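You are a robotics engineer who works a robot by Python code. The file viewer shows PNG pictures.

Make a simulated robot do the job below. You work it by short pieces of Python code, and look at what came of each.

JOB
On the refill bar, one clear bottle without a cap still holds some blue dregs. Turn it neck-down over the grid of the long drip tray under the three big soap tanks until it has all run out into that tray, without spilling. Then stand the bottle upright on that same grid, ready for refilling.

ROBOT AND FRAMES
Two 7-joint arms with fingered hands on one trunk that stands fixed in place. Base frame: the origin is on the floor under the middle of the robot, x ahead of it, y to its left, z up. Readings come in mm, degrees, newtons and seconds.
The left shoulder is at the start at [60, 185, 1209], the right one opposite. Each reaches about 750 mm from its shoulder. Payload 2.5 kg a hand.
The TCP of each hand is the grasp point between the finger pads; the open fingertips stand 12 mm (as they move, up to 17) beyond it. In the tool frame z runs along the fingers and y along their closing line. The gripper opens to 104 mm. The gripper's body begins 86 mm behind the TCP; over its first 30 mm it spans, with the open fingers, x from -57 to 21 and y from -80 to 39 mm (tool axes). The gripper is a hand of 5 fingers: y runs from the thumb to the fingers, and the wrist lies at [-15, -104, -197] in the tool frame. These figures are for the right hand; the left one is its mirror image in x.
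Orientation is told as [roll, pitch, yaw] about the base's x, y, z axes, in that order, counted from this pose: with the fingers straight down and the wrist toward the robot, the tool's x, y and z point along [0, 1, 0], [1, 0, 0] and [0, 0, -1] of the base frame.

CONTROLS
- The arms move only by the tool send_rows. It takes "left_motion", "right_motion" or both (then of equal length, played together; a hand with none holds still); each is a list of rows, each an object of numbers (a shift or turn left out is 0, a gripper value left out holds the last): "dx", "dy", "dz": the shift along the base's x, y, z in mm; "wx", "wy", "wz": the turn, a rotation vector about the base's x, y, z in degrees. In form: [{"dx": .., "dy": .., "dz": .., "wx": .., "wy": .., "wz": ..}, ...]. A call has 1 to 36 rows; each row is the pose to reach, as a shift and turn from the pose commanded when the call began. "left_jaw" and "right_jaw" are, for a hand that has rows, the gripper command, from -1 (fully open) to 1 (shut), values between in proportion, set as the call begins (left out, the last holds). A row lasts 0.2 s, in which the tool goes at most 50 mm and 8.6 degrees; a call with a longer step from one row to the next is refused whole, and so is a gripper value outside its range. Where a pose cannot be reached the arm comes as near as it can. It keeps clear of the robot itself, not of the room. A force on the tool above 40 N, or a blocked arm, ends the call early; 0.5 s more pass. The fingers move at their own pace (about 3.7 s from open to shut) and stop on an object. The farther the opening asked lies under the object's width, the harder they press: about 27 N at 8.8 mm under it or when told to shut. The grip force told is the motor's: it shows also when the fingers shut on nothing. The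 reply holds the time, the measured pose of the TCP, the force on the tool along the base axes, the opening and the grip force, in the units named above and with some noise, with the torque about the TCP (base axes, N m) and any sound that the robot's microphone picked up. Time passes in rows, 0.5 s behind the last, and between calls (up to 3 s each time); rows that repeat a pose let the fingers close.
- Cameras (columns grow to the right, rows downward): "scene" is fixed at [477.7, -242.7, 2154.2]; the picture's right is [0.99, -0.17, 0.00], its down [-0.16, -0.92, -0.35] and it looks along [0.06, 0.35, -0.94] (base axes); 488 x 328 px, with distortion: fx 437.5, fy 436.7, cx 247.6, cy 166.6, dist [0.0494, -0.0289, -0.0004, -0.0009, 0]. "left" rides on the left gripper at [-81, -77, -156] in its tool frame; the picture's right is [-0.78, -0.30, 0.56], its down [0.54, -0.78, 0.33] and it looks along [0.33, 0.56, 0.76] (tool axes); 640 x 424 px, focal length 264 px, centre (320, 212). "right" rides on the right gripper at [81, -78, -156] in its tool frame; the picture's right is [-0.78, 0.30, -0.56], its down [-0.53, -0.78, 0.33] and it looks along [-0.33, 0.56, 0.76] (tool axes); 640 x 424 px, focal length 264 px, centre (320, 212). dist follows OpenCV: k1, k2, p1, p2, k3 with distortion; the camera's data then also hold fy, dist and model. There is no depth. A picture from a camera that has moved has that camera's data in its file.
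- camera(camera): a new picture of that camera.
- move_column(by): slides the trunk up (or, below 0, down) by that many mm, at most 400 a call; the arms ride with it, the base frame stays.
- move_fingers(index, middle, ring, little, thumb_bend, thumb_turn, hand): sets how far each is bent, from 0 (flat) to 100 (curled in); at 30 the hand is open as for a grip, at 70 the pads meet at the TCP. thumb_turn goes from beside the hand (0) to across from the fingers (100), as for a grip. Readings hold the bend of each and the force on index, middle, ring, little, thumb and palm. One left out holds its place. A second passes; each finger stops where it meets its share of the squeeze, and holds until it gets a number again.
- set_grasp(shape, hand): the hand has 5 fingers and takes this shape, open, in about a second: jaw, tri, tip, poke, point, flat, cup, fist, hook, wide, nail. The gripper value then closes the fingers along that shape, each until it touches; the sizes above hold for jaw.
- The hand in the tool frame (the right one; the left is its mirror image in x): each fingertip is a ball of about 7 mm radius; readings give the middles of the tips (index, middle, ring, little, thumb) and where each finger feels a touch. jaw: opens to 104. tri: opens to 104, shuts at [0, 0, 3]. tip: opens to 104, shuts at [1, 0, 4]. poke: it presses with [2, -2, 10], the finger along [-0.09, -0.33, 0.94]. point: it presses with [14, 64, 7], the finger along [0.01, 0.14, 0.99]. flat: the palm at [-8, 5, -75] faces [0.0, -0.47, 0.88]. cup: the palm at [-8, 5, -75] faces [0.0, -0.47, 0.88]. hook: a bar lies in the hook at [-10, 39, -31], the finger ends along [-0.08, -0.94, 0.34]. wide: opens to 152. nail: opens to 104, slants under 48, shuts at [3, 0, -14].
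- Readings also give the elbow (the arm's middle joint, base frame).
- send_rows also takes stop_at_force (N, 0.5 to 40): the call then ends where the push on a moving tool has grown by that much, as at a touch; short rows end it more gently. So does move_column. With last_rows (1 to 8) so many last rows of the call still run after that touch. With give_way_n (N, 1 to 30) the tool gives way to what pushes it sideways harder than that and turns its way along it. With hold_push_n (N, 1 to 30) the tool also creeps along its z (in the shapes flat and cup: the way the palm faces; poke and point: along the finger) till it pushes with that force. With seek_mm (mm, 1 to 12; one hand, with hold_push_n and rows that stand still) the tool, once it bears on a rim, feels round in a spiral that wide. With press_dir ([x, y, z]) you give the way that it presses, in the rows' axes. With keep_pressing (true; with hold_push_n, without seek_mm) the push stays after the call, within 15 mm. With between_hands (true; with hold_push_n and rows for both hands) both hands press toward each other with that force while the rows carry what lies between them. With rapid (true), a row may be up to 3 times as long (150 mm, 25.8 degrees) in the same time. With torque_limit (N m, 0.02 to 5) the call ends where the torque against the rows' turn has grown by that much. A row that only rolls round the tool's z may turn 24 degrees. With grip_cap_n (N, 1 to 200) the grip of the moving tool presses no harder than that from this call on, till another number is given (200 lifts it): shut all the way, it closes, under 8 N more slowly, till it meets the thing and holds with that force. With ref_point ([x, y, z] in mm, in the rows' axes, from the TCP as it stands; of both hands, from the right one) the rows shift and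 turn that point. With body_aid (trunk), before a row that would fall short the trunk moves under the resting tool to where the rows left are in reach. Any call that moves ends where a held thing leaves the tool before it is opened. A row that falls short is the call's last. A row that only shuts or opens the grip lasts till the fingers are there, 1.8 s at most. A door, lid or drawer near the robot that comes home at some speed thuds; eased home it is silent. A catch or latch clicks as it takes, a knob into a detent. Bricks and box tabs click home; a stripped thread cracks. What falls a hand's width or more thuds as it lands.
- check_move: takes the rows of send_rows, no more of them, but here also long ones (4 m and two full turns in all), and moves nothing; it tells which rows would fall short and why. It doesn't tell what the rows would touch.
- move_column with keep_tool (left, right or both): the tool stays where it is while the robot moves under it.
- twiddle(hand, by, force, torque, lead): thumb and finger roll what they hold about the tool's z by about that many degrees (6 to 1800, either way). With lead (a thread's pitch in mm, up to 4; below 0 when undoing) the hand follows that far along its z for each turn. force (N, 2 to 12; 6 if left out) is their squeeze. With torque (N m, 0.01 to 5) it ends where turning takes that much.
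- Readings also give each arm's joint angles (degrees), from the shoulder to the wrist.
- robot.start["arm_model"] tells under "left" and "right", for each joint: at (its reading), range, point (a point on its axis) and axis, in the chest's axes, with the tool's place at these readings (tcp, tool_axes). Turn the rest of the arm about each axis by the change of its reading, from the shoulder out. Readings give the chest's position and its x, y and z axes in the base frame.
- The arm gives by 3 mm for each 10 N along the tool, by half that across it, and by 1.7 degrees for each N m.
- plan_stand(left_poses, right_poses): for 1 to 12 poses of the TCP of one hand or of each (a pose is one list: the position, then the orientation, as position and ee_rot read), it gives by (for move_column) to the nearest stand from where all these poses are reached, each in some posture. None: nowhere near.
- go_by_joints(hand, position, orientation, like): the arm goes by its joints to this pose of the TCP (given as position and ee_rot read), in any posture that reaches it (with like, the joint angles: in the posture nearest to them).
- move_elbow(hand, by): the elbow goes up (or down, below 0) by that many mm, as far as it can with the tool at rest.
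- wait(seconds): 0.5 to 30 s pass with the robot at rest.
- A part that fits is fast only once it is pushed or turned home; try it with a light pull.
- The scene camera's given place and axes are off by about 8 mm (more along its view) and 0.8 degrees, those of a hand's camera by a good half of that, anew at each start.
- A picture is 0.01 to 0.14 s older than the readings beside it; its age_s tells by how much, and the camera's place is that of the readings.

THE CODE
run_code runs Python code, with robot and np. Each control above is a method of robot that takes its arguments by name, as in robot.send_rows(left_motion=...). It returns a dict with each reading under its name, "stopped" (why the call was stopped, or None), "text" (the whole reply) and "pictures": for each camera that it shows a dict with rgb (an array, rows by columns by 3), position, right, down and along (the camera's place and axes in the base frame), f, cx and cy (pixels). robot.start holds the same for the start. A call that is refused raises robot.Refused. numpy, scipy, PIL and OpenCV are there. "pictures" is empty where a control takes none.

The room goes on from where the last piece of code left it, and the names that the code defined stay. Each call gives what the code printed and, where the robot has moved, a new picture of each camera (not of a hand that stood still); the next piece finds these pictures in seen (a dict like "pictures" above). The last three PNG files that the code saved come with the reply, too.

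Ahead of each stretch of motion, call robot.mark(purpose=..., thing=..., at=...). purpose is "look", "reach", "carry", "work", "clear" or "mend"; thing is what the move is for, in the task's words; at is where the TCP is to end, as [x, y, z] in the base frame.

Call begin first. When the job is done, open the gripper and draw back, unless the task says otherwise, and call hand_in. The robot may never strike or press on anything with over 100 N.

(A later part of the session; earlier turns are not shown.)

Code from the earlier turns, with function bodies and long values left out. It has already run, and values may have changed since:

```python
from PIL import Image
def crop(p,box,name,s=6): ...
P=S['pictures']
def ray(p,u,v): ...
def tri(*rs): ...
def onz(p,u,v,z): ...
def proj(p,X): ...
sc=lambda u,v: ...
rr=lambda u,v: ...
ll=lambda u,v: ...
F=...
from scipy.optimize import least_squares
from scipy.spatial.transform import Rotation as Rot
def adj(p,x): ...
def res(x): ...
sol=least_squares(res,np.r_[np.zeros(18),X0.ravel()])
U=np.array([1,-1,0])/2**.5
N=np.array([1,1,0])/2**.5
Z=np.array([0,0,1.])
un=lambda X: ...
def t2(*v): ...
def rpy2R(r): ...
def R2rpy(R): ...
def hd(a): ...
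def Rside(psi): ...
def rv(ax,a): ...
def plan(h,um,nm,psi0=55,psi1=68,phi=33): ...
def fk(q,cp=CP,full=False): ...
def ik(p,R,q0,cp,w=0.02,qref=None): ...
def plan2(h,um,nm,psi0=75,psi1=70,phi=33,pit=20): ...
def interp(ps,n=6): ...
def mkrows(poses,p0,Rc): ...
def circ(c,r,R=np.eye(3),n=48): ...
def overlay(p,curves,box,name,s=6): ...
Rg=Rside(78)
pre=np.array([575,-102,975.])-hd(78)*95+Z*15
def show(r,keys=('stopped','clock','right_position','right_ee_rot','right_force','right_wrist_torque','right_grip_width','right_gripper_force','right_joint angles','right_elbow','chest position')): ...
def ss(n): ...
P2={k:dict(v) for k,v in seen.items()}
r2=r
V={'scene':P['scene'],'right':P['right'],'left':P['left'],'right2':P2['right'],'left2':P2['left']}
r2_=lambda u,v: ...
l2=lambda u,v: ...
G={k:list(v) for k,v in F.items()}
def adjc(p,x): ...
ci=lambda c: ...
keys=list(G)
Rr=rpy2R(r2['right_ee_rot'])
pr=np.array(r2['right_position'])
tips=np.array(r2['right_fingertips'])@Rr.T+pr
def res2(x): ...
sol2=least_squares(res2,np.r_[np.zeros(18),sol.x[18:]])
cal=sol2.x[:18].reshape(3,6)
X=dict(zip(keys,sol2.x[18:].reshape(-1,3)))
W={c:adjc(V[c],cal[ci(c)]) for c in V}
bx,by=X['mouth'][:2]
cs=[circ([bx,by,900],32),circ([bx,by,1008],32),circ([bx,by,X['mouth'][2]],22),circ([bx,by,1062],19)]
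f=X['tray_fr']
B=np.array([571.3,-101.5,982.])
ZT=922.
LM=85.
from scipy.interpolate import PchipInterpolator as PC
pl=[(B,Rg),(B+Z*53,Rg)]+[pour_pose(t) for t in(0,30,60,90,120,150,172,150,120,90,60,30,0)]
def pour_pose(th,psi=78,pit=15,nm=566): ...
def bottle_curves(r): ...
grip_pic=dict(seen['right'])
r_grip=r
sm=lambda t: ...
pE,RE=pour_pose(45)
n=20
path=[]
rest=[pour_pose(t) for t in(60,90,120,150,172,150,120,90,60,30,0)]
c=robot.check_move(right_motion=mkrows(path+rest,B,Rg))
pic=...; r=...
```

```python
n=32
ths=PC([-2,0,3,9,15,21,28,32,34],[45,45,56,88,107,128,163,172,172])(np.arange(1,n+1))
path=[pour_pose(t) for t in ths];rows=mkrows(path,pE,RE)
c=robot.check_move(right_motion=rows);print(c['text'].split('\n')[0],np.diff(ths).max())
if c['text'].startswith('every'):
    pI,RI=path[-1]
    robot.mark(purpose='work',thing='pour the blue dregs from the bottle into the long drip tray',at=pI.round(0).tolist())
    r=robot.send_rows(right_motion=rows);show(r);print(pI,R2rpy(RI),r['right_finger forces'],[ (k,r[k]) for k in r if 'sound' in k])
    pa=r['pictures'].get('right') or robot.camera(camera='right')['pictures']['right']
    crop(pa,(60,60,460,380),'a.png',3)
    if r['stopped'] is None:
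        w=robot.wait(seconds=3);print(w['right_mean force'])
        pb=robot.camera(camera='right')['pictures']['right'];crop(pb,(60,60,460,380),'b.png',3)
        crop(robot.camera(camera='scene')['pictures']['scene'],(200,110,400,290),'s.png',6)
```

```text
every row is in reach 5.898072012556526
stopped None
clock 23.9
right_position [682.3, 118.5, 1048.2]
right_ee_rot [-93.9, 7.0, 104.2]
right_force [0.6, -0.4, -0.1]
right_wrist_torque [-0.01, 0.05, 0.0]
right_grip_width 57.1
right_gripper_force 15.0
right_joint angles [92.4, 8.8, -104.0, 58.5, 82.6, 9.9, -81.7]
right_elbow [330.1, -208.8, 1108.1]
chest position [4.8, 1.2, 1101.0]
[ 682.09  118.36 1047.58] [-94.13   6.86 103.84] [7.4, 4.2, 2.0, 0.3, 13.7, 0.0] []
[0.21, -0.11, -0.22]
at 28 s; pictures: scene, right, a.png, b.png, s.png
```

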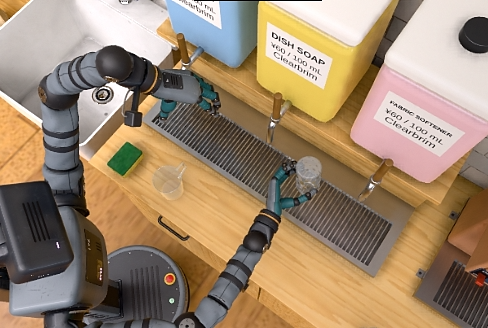

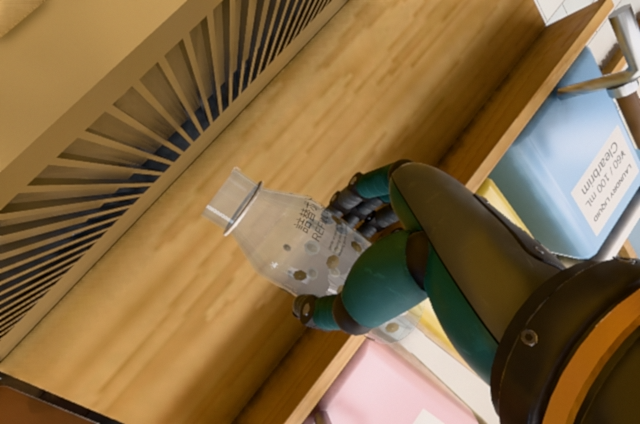

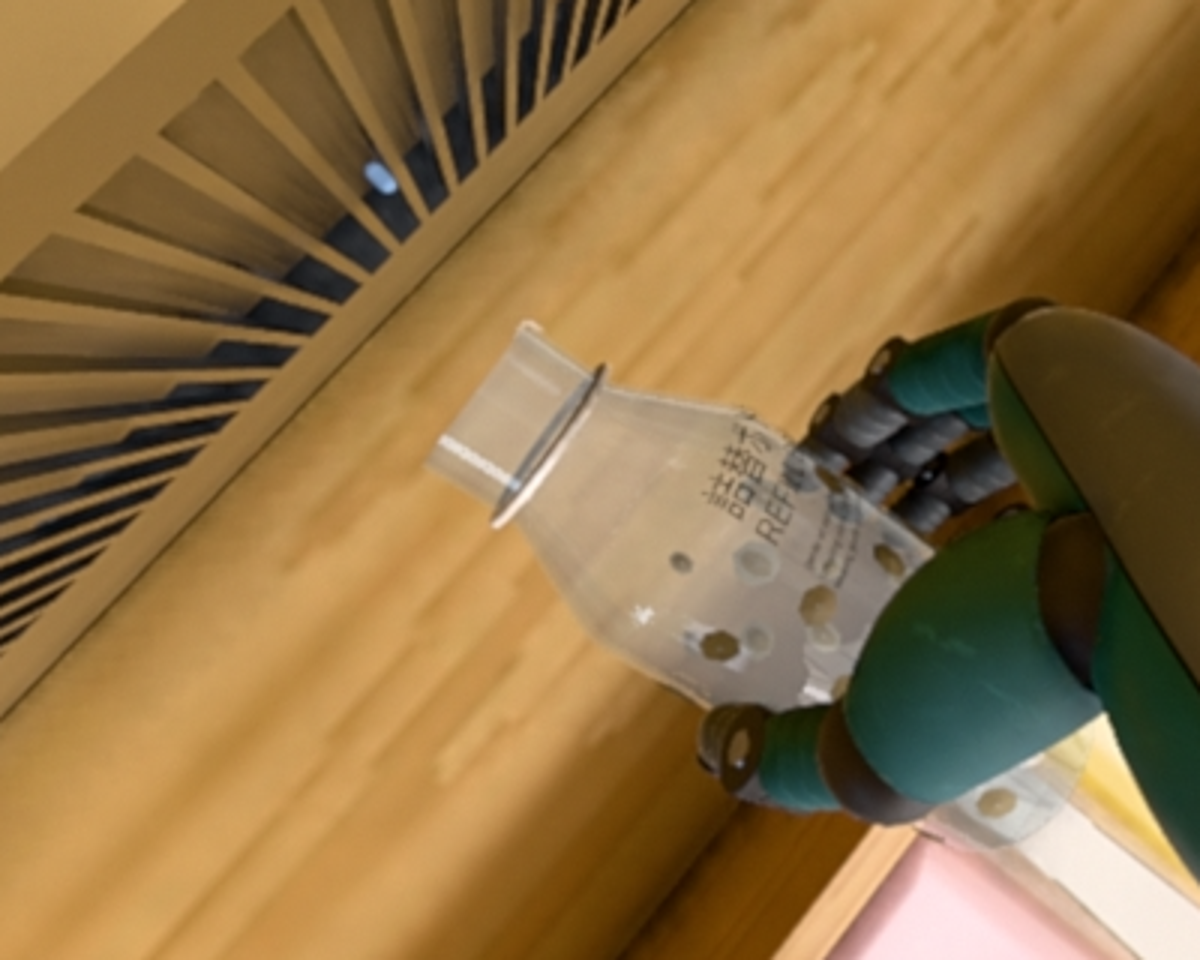

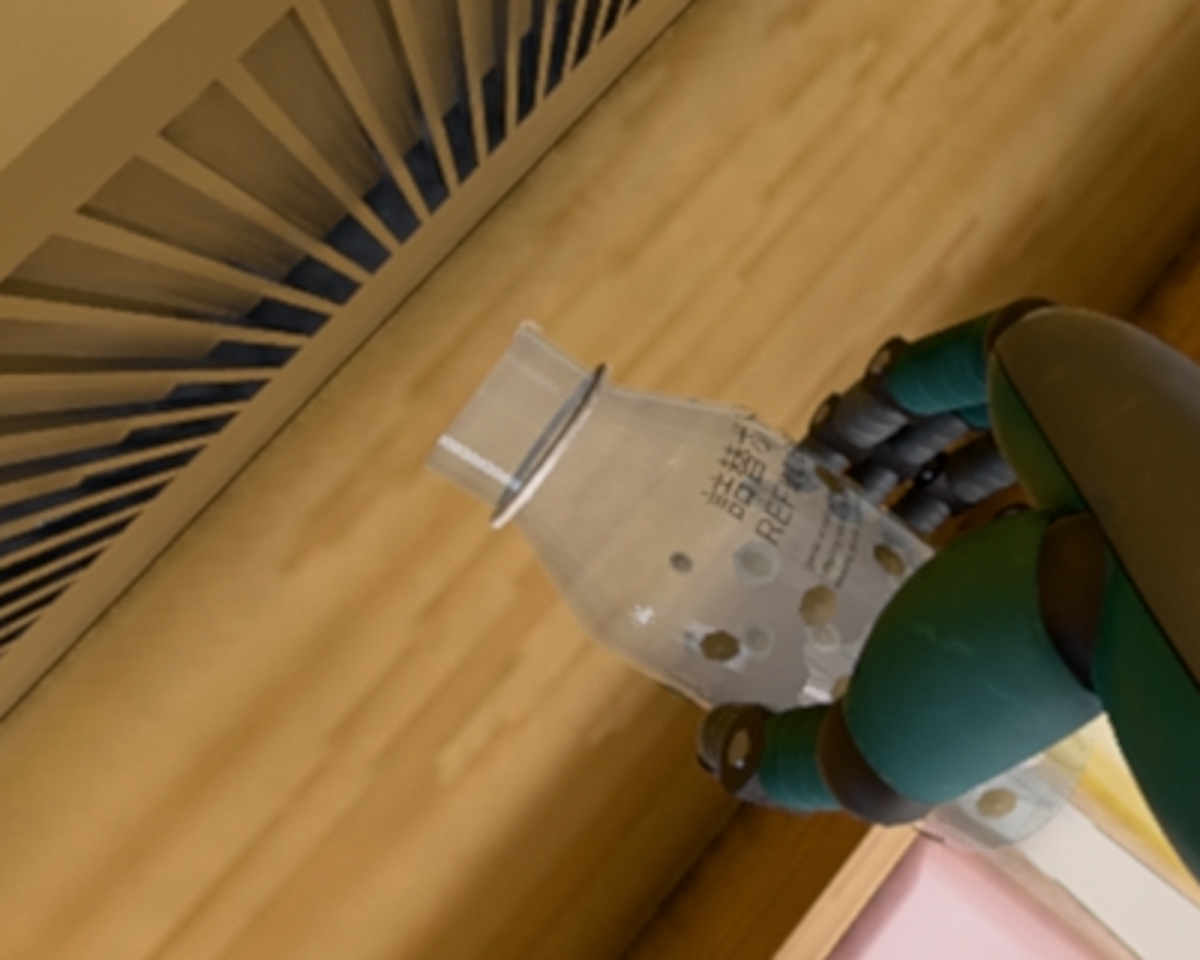

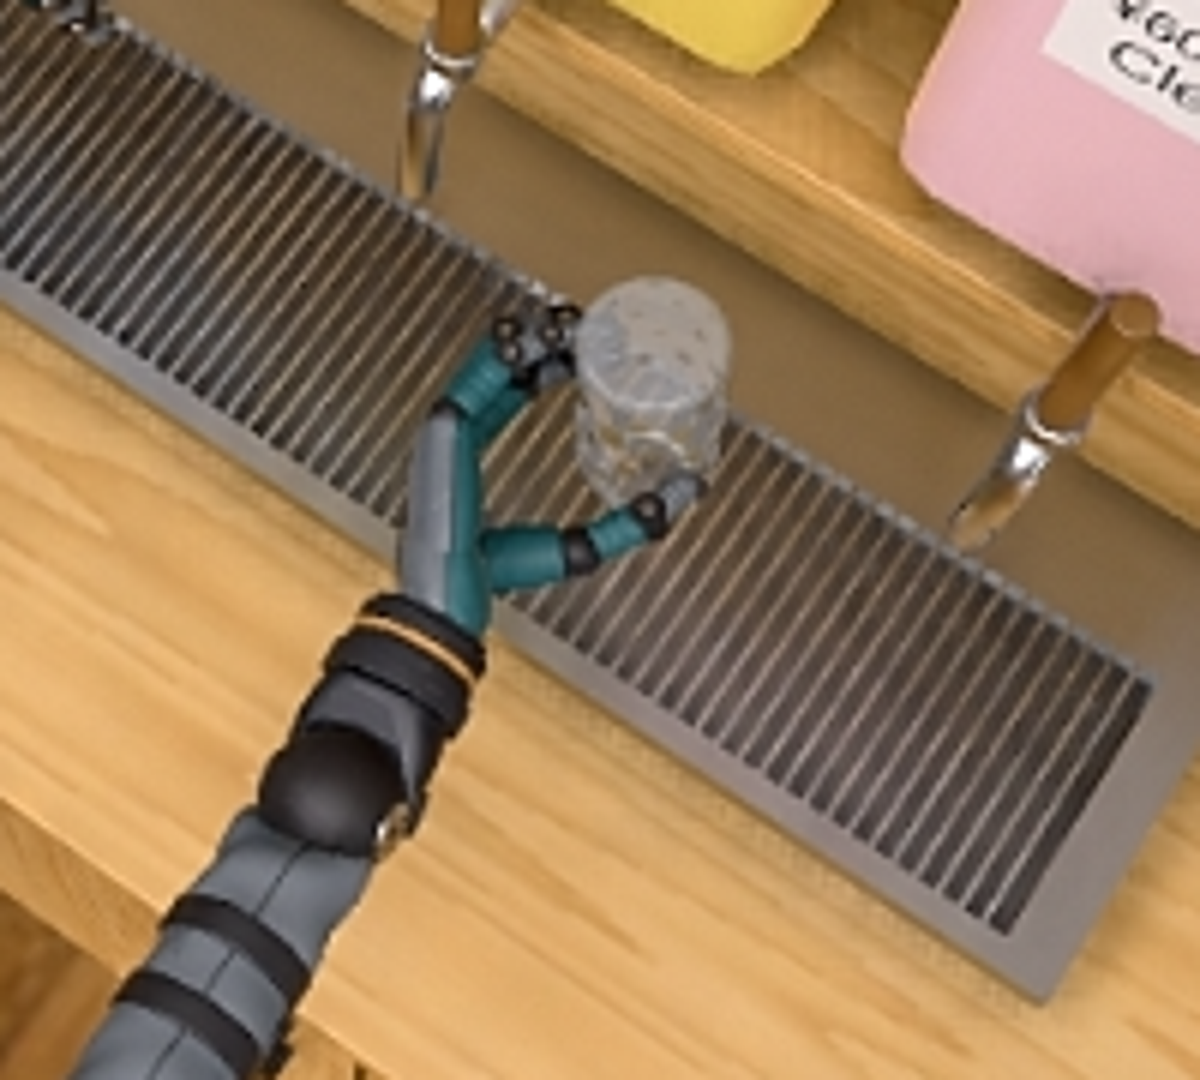

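```python
ims=[pa,pb,seen['right']]
for i in range(3):
    c=robot.camera(camera='right');ims.append(c['pictures']['right']);print(c.get('clock'))
box=(160,95,320,255)
tiles=[np.array(Image.fromarray(np.asarray(p['rgb']).astype(np.uint8)).crop(box).resize((560,560),Image.BICUBIC)) for p in ims]
Image.fromarray(np.vstack([np.hstack(tiles[:3]),np.hstack(tiles[3:])])).save('t.png')
```

```text
None
None
None
at 28 s; pictures: t.png
```

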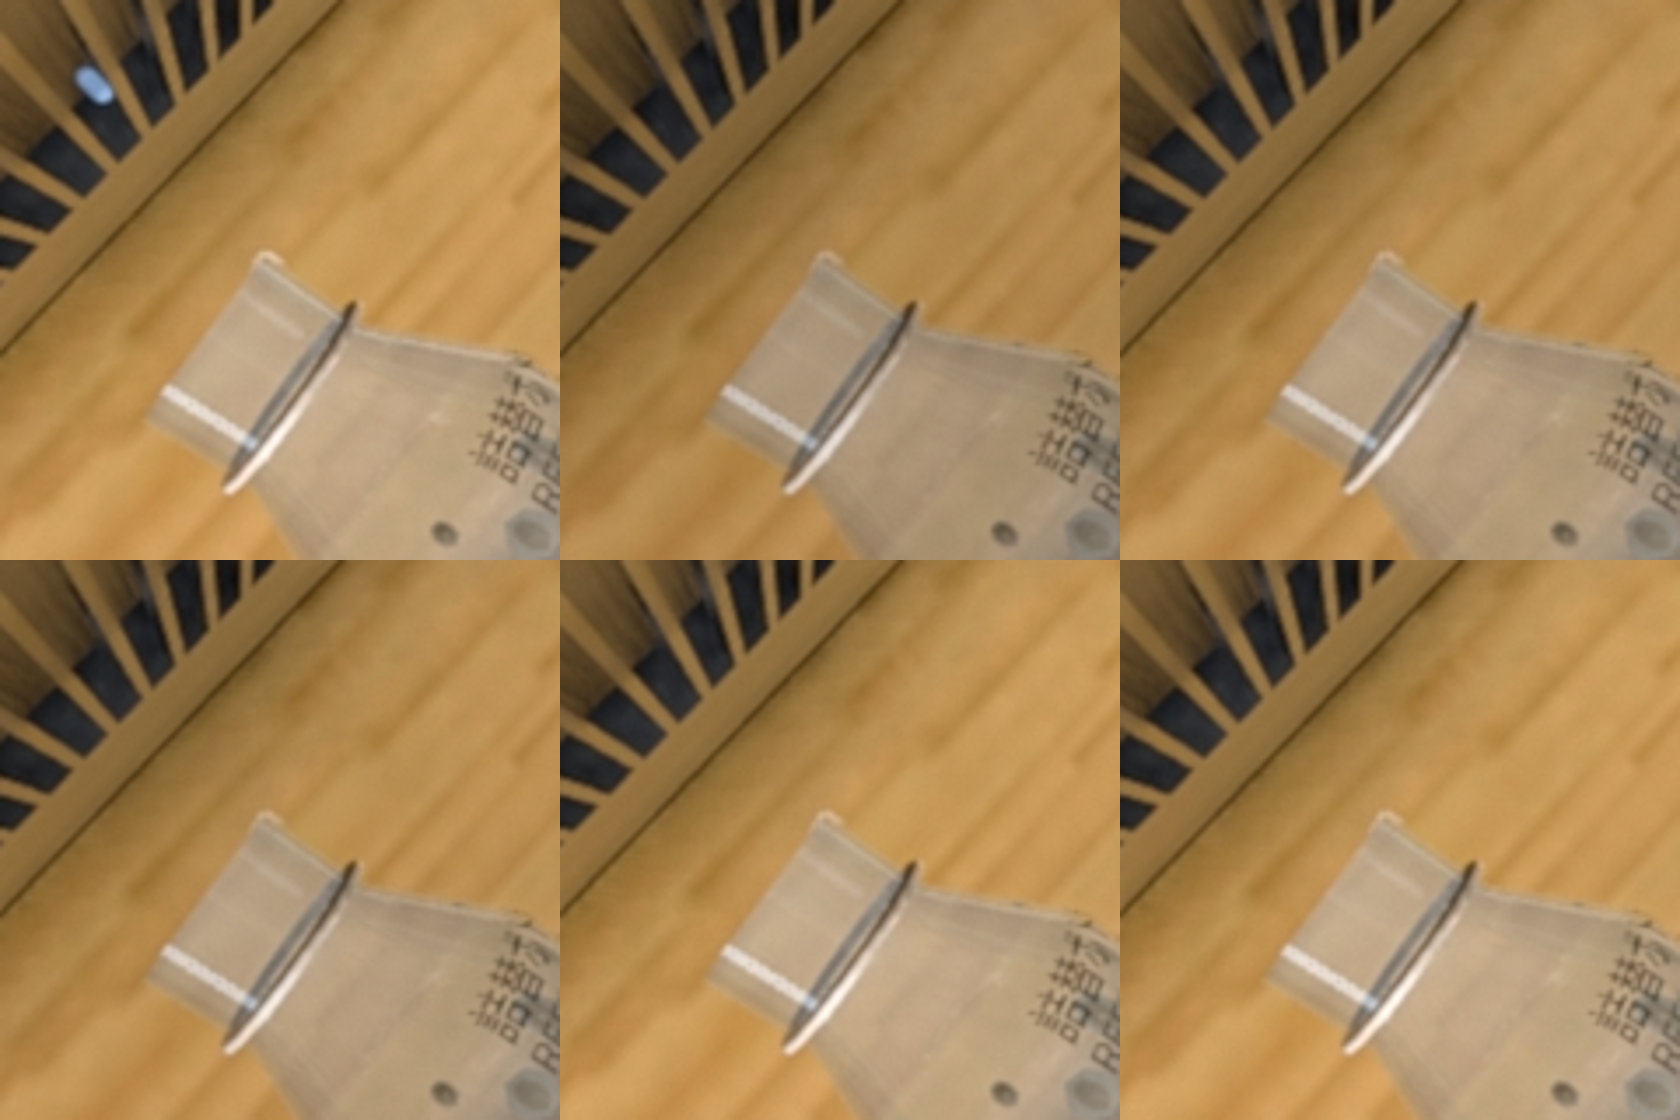

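```python
ims=[ims[-1]]
for i in range(2):
    w=robot.wait(seconds=1.5);ims.append(robot.camera(camera='right')['pictures']['right'])
box=(190,140,310,250)
tiles=[np.array(Image.fromarray(np.asarray(p['rgb']).astype(np.uint8)).crop(box).resize((720,660),Image.BICUBIC)) for p in [pic]+ims]
Image.fromarray(np.vstack([np.hstack(tiles[:2]),np.hstack(tiles[2:])])).save('t.png')
```

```text
at 31 s; pictures: scene, t.png
```

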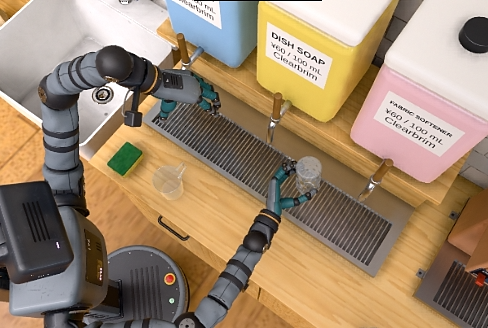

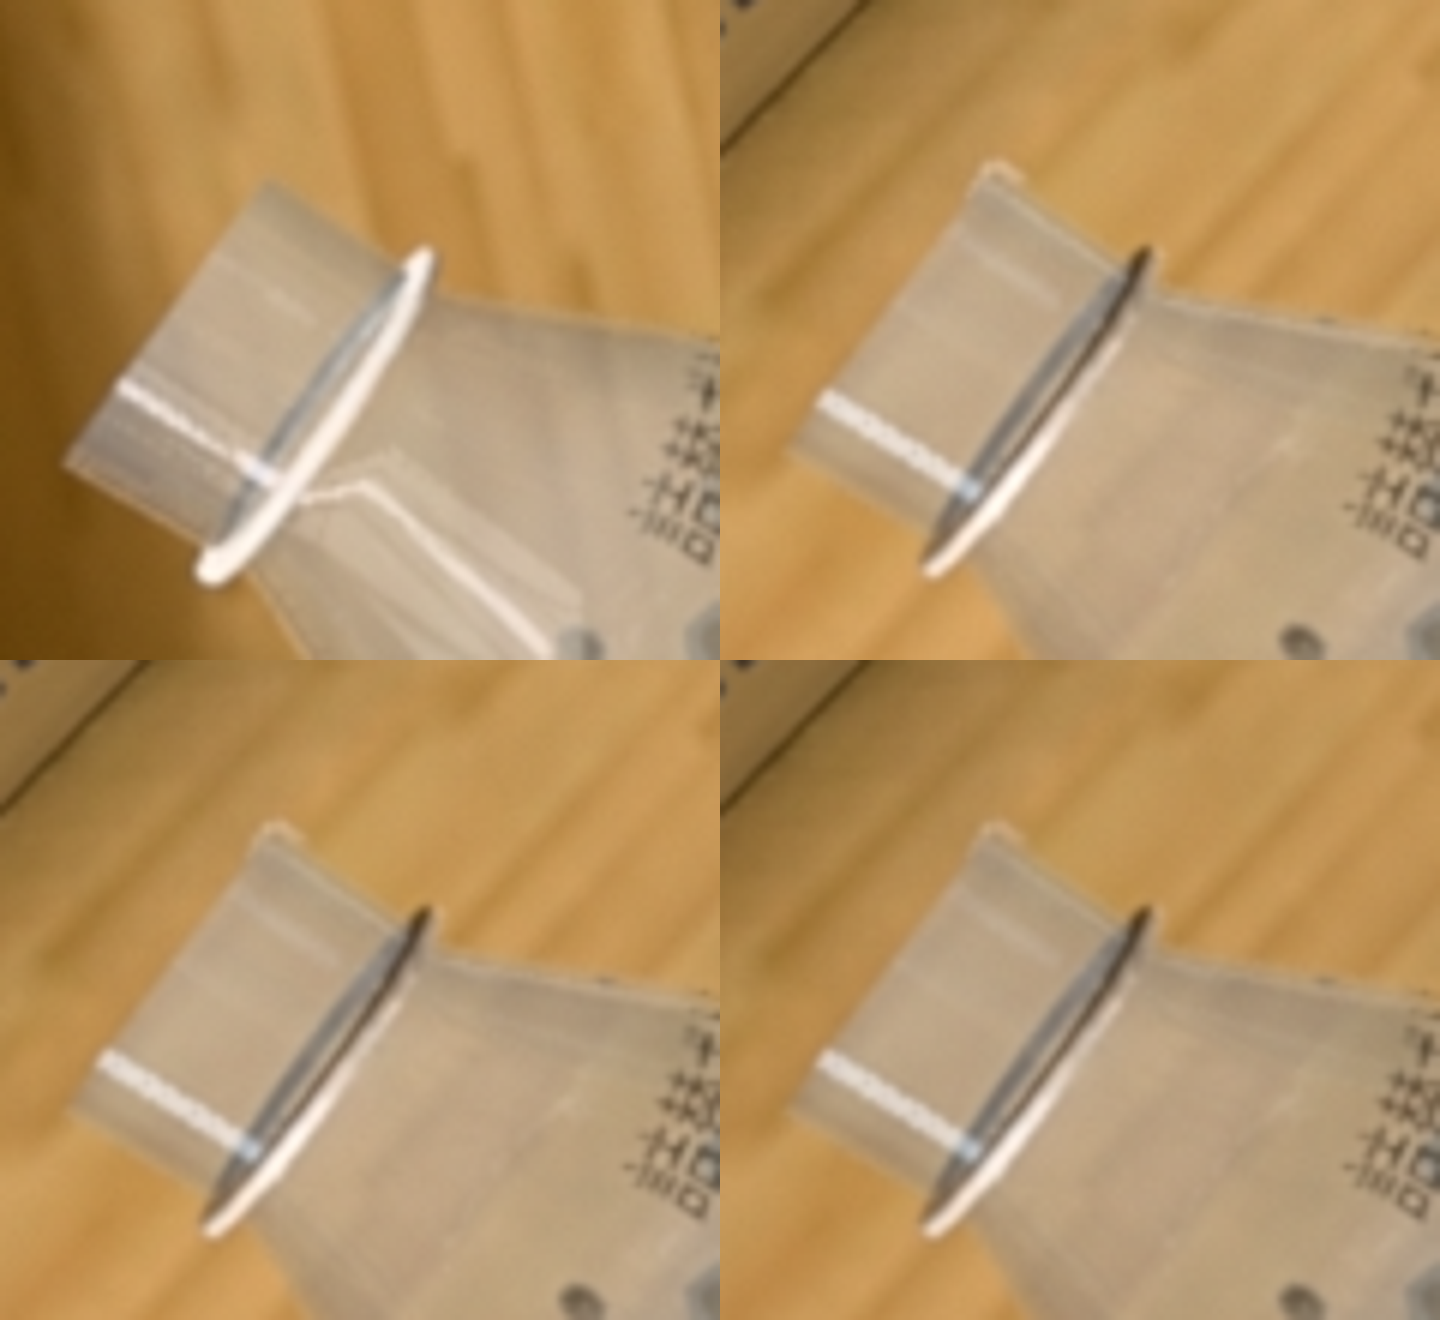

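```python
n=28
ths=PC([-2,0,3,24,28,30],[172,172,158,12,0,0])(np.arange(1,n+1))
path=[]
for i,t in enumerate(ths):
    p,R=pour_pose(t);path.append((p-Z*27*sm((i+1-21)/7),R))
pS,RS=path[-1];rows=mkrows(path,pI,RI)
c=robot.check_move(right_motion=mkrows(path+[(pS-Z*15,RS),(pS-hd(78)*90,RS)],pI,RI));print(c['text'].split('\n')[0],np.abs(np.diff(ths)).max(),pS)
if c['text'].startswith('every'):
    robot.mark(purpose='carry',thing='emptied bottle, upright onto the grid of the long drip tray',at=(pS-Z*10).round(0).tolist())
    r=robot.send_rows(right_motion=rows);show(r);print(r['right_finger forces'],r['right_touch'])
    pc_=robot.camera(camera='right')['pictures']['right']
    box=(180,140,440,360)
    tiles=[np.array(Image.fromarray(np.asarray(p['rgb']).astype(np.uint8)).crop(box).resize((780,660),Image.BICUBIC)) for p in [grip_pic,pc_]]
    Image.fromarray(np.hstack(tiles)).save('t.png')
    if r['stopped'] is None and np.linalg.norm(np.array(r['right_position'])-pS)<4 and abs(r['right_ee_rot'][1])<1.5:
        r=robot.send_rows(right_motion=[dict(dz=-float(d)) for d in(3,6,8,9.5,11,12.5,14,15.5)],stop_at_force=2.5);print(r['text'])
```

```text
every row is in reach 8.17198696649126 [ 647.71  152.74 1010.  ]
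stopped None
clock 37.1
right_position [646.1, 151.4, 1010.0]
right_ee_rot [90.1, 0.1, -12.4]
right_force [-0.3, 0.9, 1.1]
right_wrist_torque [0.0, 0.0, -0.01]
right_grip_width 57.1
right_gripper_force 15.0
right_joint angles [79.4, 7.6, -95.3, 57.5, -52.6, -15.5, -131.8]
right_elbow [324.7, -202.9, 1050.7]
chest position [4.7, 1.1, 1100.8]
[7.4, 4.1, 2.1, 0.2, 13.8, 0.0] [[5.1, 32.6, 2.9], [-11.4, 32.8, 2.5], [-27.0, 30.7, 1.1], None, [0.7, -32.2, 3.8]]
clock: 39.7
left_position: [410.7, 226.2, 1301.3]
left_ee_rot: [-0.3, 0.1, 0.1]
left_force: [0.1, 0.2, 0.2]
left_wrist_torque: [-0.01, 0.0, -0.03]
left_grip_width: 103.4
left_gripper_force: 0.0
left_shape: jaw
left_bend: [30.0, 30.0, 30.0, 30.0, 30.0, 97.0]
left_finger forces: [0.0, 0.1, 0.0, 0.0, 0.0, 0.0]
left_fingertips: [[-5.8, 58.0, 3.4], [11.3, 58.6, 4.0], [27.5, 60.8, 0.4], [43.4, 56.9, -19.0], [-0.1, -58.7, 2.0]]
left_joint angles: [-16.6, 146.3, 60.4, 62.0, 119.5, -97.6, 22.6]
left_elbow: [134.7, 319.6, 1322.0]
right_position: [646.2, 151.7, 1003.3]
right_ee_rot: [90.2, 0.1, -12.0]
right_force: [0.9, -0.7, 2.3]
right_wrist_torque: [0.0, -0.08, 0.03]
right_grip_width: 57.1
right_gripper_force: 15.2
right_shape: jaw
right_bend: [48.0, 47.0, 48.0, 52.0, 49.0, 99.0]
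right_finger forces: [7.2, 4.2, 2.3, 0.3, 13.7, 0.0]
right_fingertips: [[4.1, 36.3, 4.2], [-10.9, 36.9, 3.9], [-26.4, 35.9, -0.4], [-41.0, 32.1, -11.6], [1.4, -37.2, 3.0]]
right_touch: [[5.3, 32.2, 3.3], [-10.7, 32.0, 2.8], [-26.8, 30.6, 0.8], [-41.5, 26.9, -10.2], [0.5, -32.0, 3.5]]
right_joint angles: [76.9, 7.0, -92.3, 55.6, -59.2, -13.8, -128.7]
right_elbow: [326.2, -196.2, 1038.2]
right joints allow a turn about the tool's z of: [0.0, 0.0]
trunk travel left (down, up): [-655.0, 195.0]
chest position: [4.4, 1.0, 1100.8]
chest axes: [[1.0, 0.0, -0.0037], [0.0, 1.0, -0.0011], [0.0037, 0.0011, 1.0]]
stopped in row 6 (right hand): the force on the tool changed by as much as was asked; the commanded pose now lies on the row's line, as far along as the tool got
at 40 s; pictures: scene, right, t.png
```

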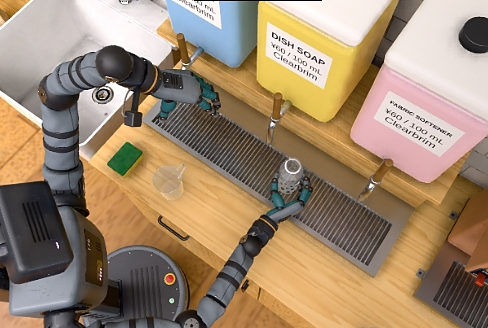

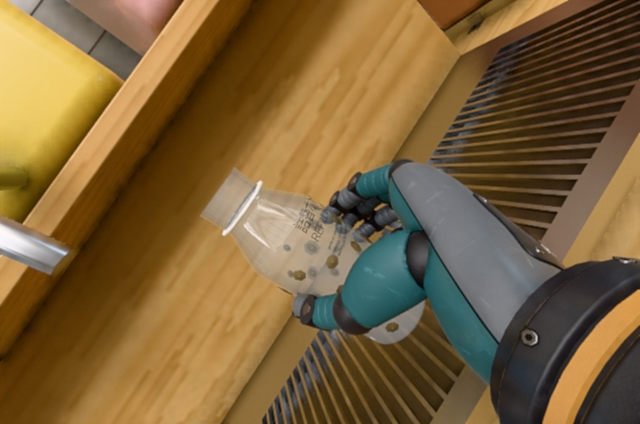

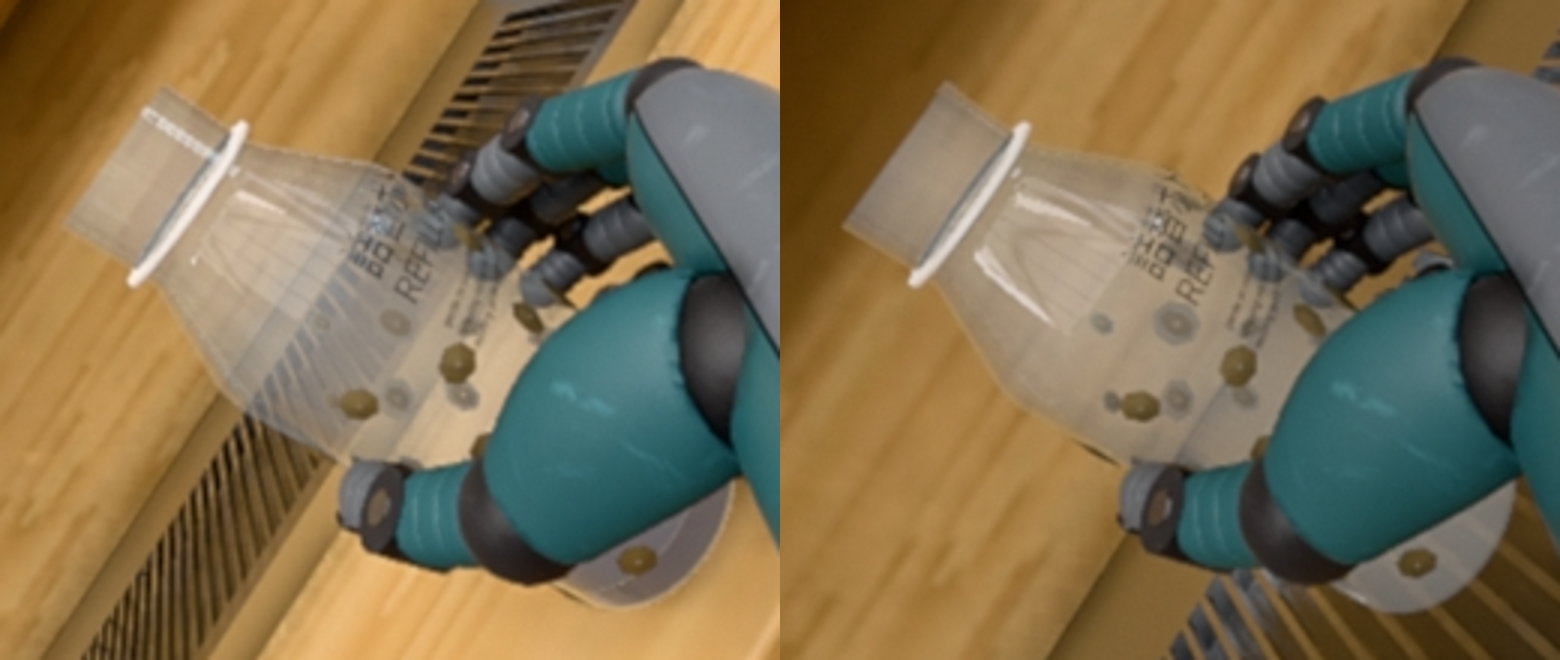

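```python
pP=np.array([pS[0],pS[1],1003.3])
c1=pP-hd(78)*115+Z*15;e=pP-hd(78)*150-hd(45)*60+Z*75
path=[((1-s)**2*pP+2*s*(1-s)*c1+s*s*e,RS) for s in ss(12)]
rows=mkrows(path,pP,RS)
c=robot.check_move(right_motion=rows);print(c['text'].split('\n')[0])
if c['text'].startswith('every'):
    robot.mark(purpose='clear',thing='bottle standing on the grid',at=e.round(0).tolist())
    r=robot.send_rows(right_motion=[{}],right_jaw=-1);show(r);print(r['right_finger forces'])
    if r['right_grip_width']>92:
        r=robot.send_rows(right_motion=rows);show(r);print([(k,r[k]) for k in r if 'sound' in k])
        L=robot.camera(camera='left')['pictures']['left'];crop(L,(300,0,640,424),'l.png',3)
        Rp=robot.camera(camera='right')['pictures']['right']
        b=np.array([646.5,153.5,0]);cs=[circ(b+Z*z,rad) for z,rad in[(925,32),(1037,32),(1070,22),(1088,19)]]
        overlay(adjc(Rp,cal[1]),cs,(140,120,420,360),'r.png',4)
        crop(robot.camera(camera='scene')['pictures']['scene'],(0,0,488,328),'s.png',3)
```

```text
every row is in reach
stopped None
clock 42.0
right_position [646.4, 151.7, 1002.8]
right_ee_rot [90.1, 0.2, -12.0]
right_force [0.5, -0.4, 0.1]
right_wrist_torque [-0.01, 0.03, 0.04]
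right_grip_width 97.8
right_gripper_force 0.1
right_joint angles [76.9, 7.0, -92.3, 55.7, -59.1, -13.8, -128.7]
right_elbow [326.2, -196.2, 1038.2]
chest position [4.7, 1.2, 1100.8]
[0.0, 0.0, 0.0, 0.1, 0.0, 0.1]
stopped None
clock 45.6
right_position [575.4, -35.9, 1077.9]
right_ee_rot [90.1, 0.2, -12.0]
right_force [0.1, 0.6, -0.6]
right_wrist_torque [-0.01, 0.02, -0.02]
right_grip_width 97.8
right_gripper_force 0.1
right_joint angles [90.6, 51.4, -98.2, 99.7, -47.8, -10.8, -132.6]
right_elbow [244.8, -383.4, 1097.6]
chest position [4.4, 0.0, 1099.7]
[]
at 48 s; pictures: scene, right, l.png, r.png, s.png
```

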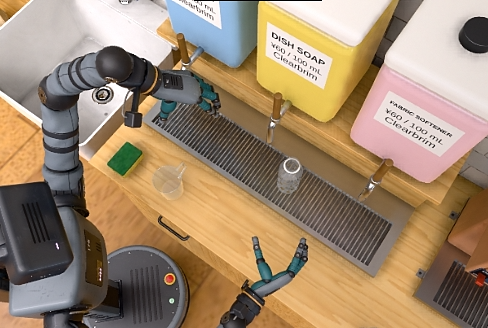

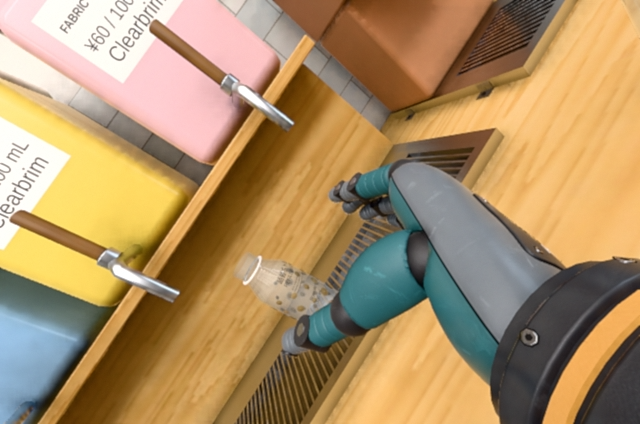

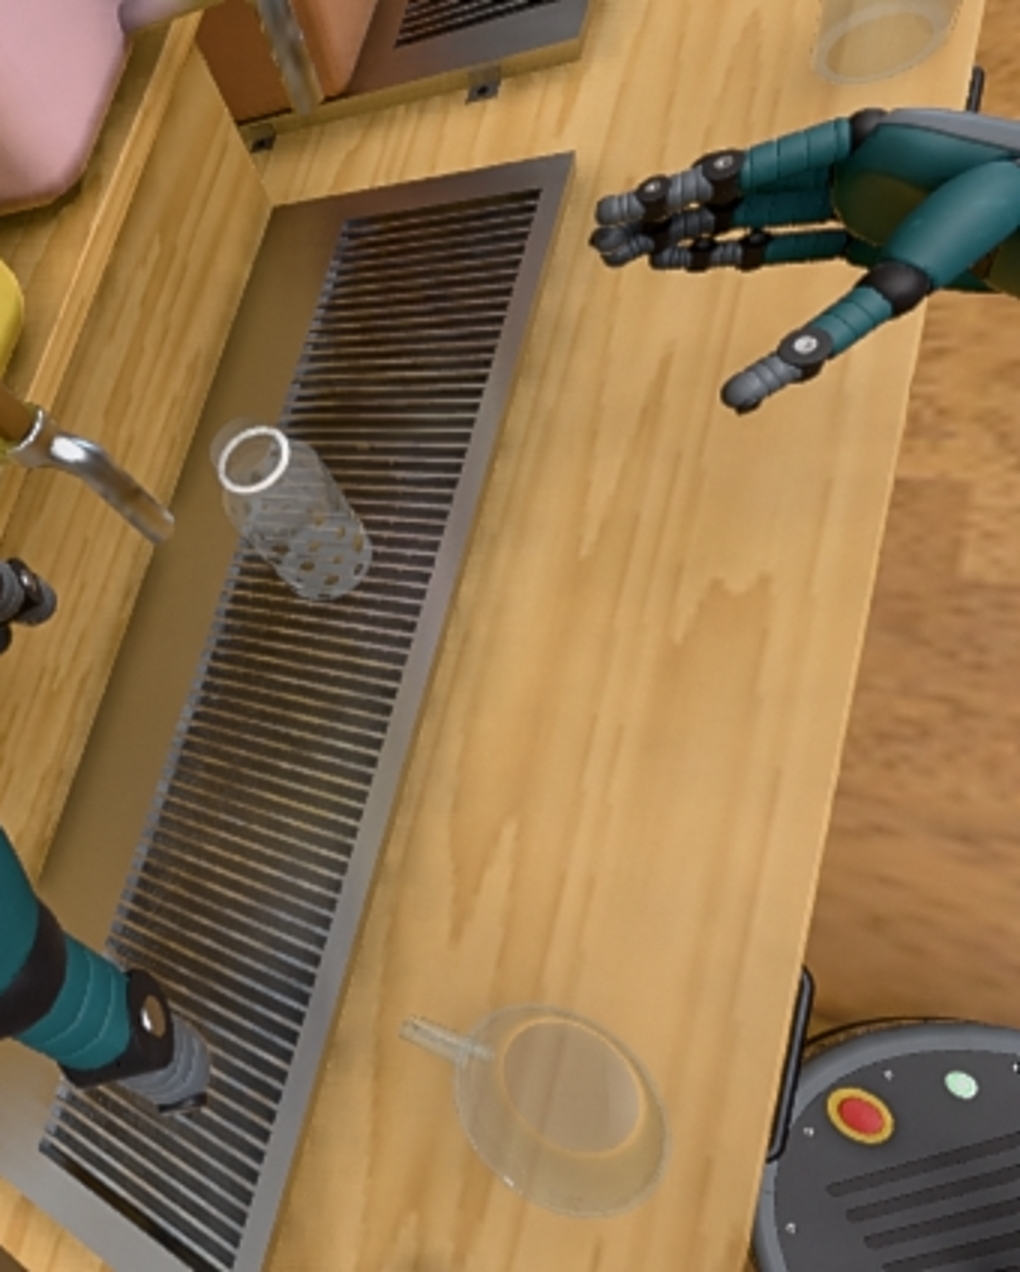

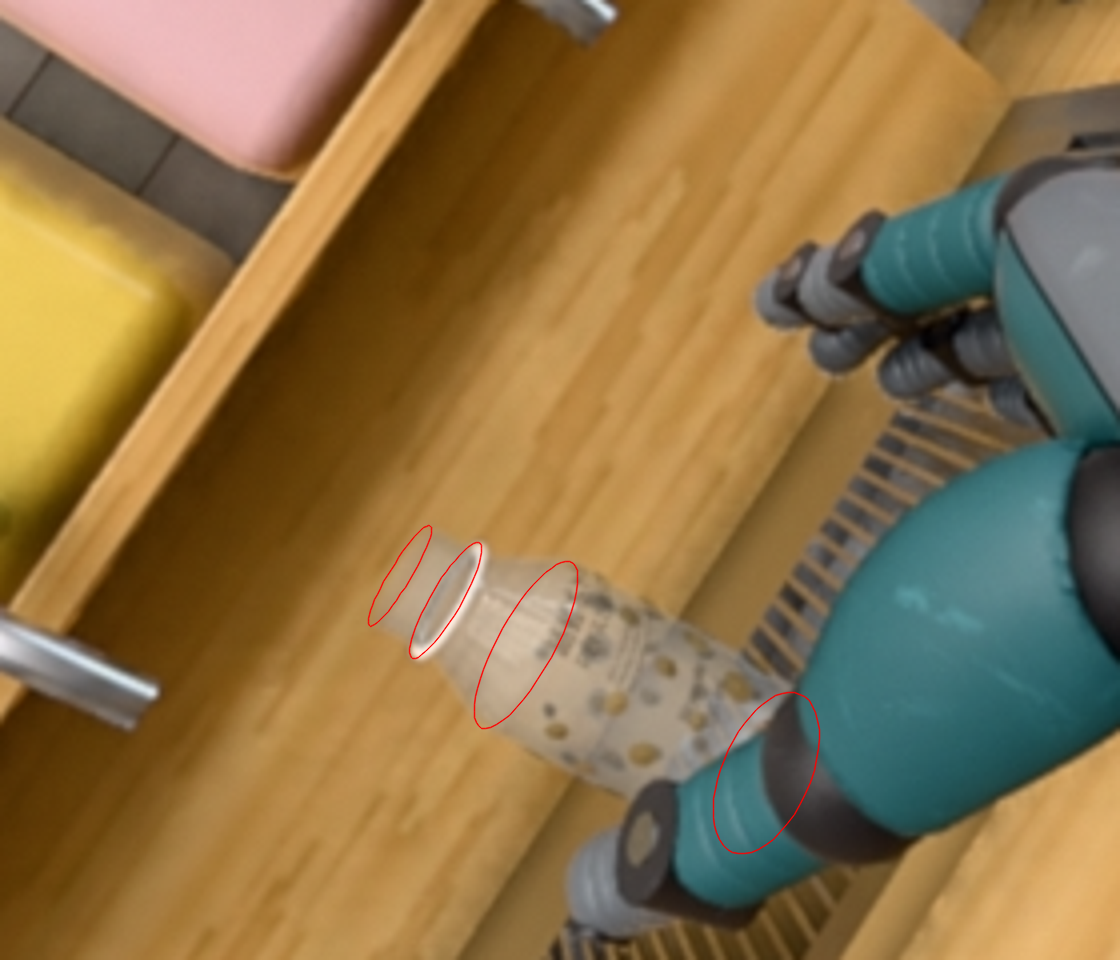

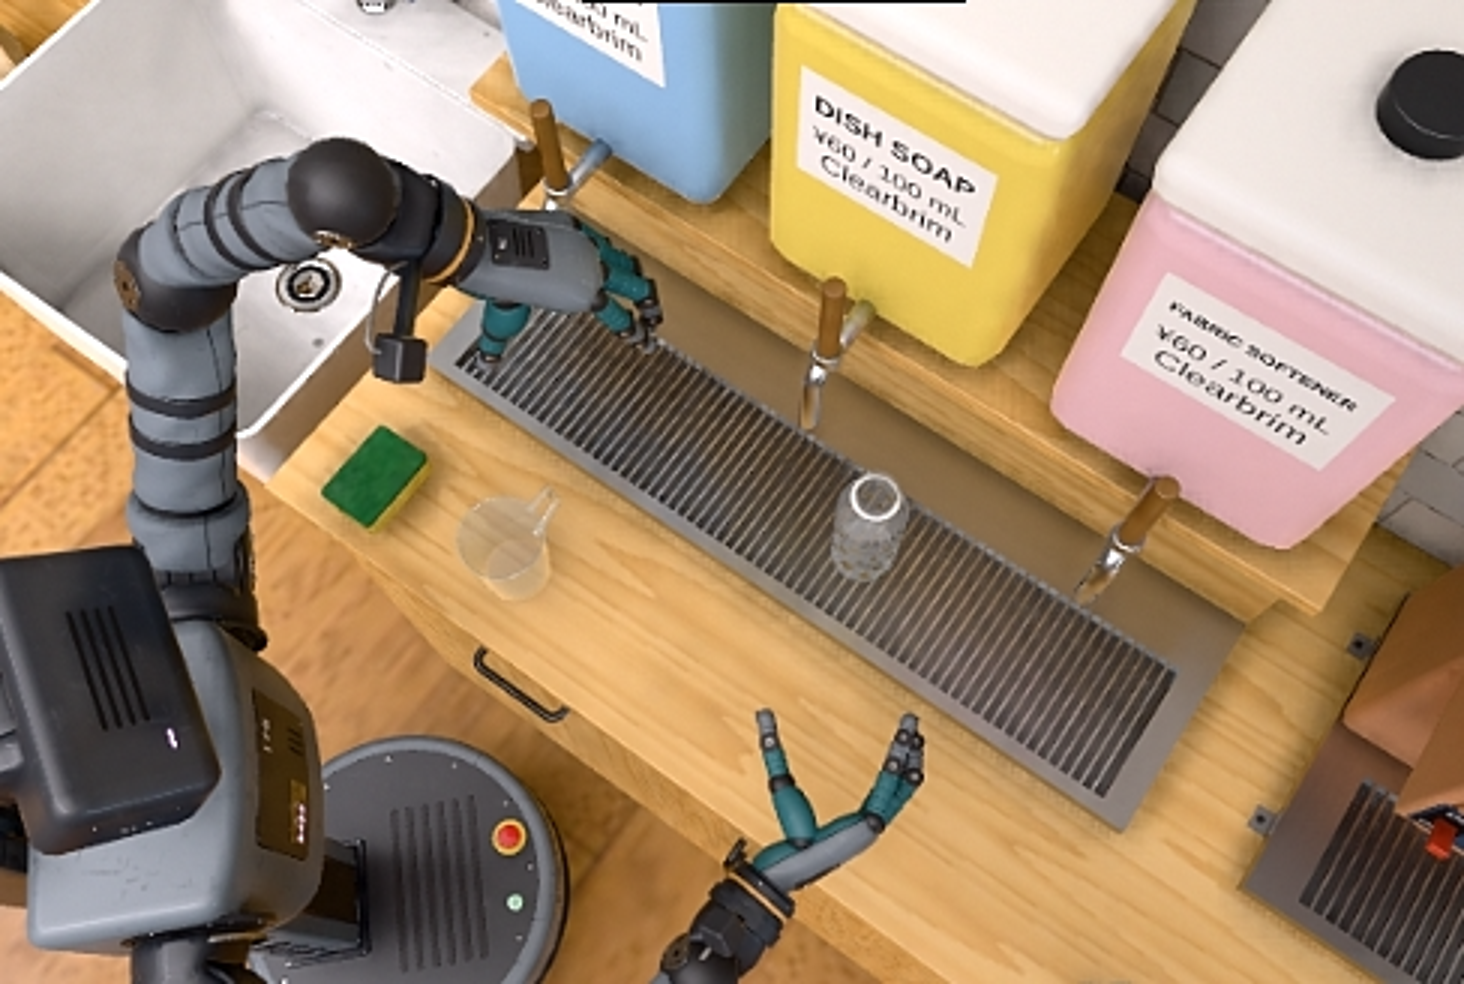

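Request:
hand_in()

```text
Handed in.
```

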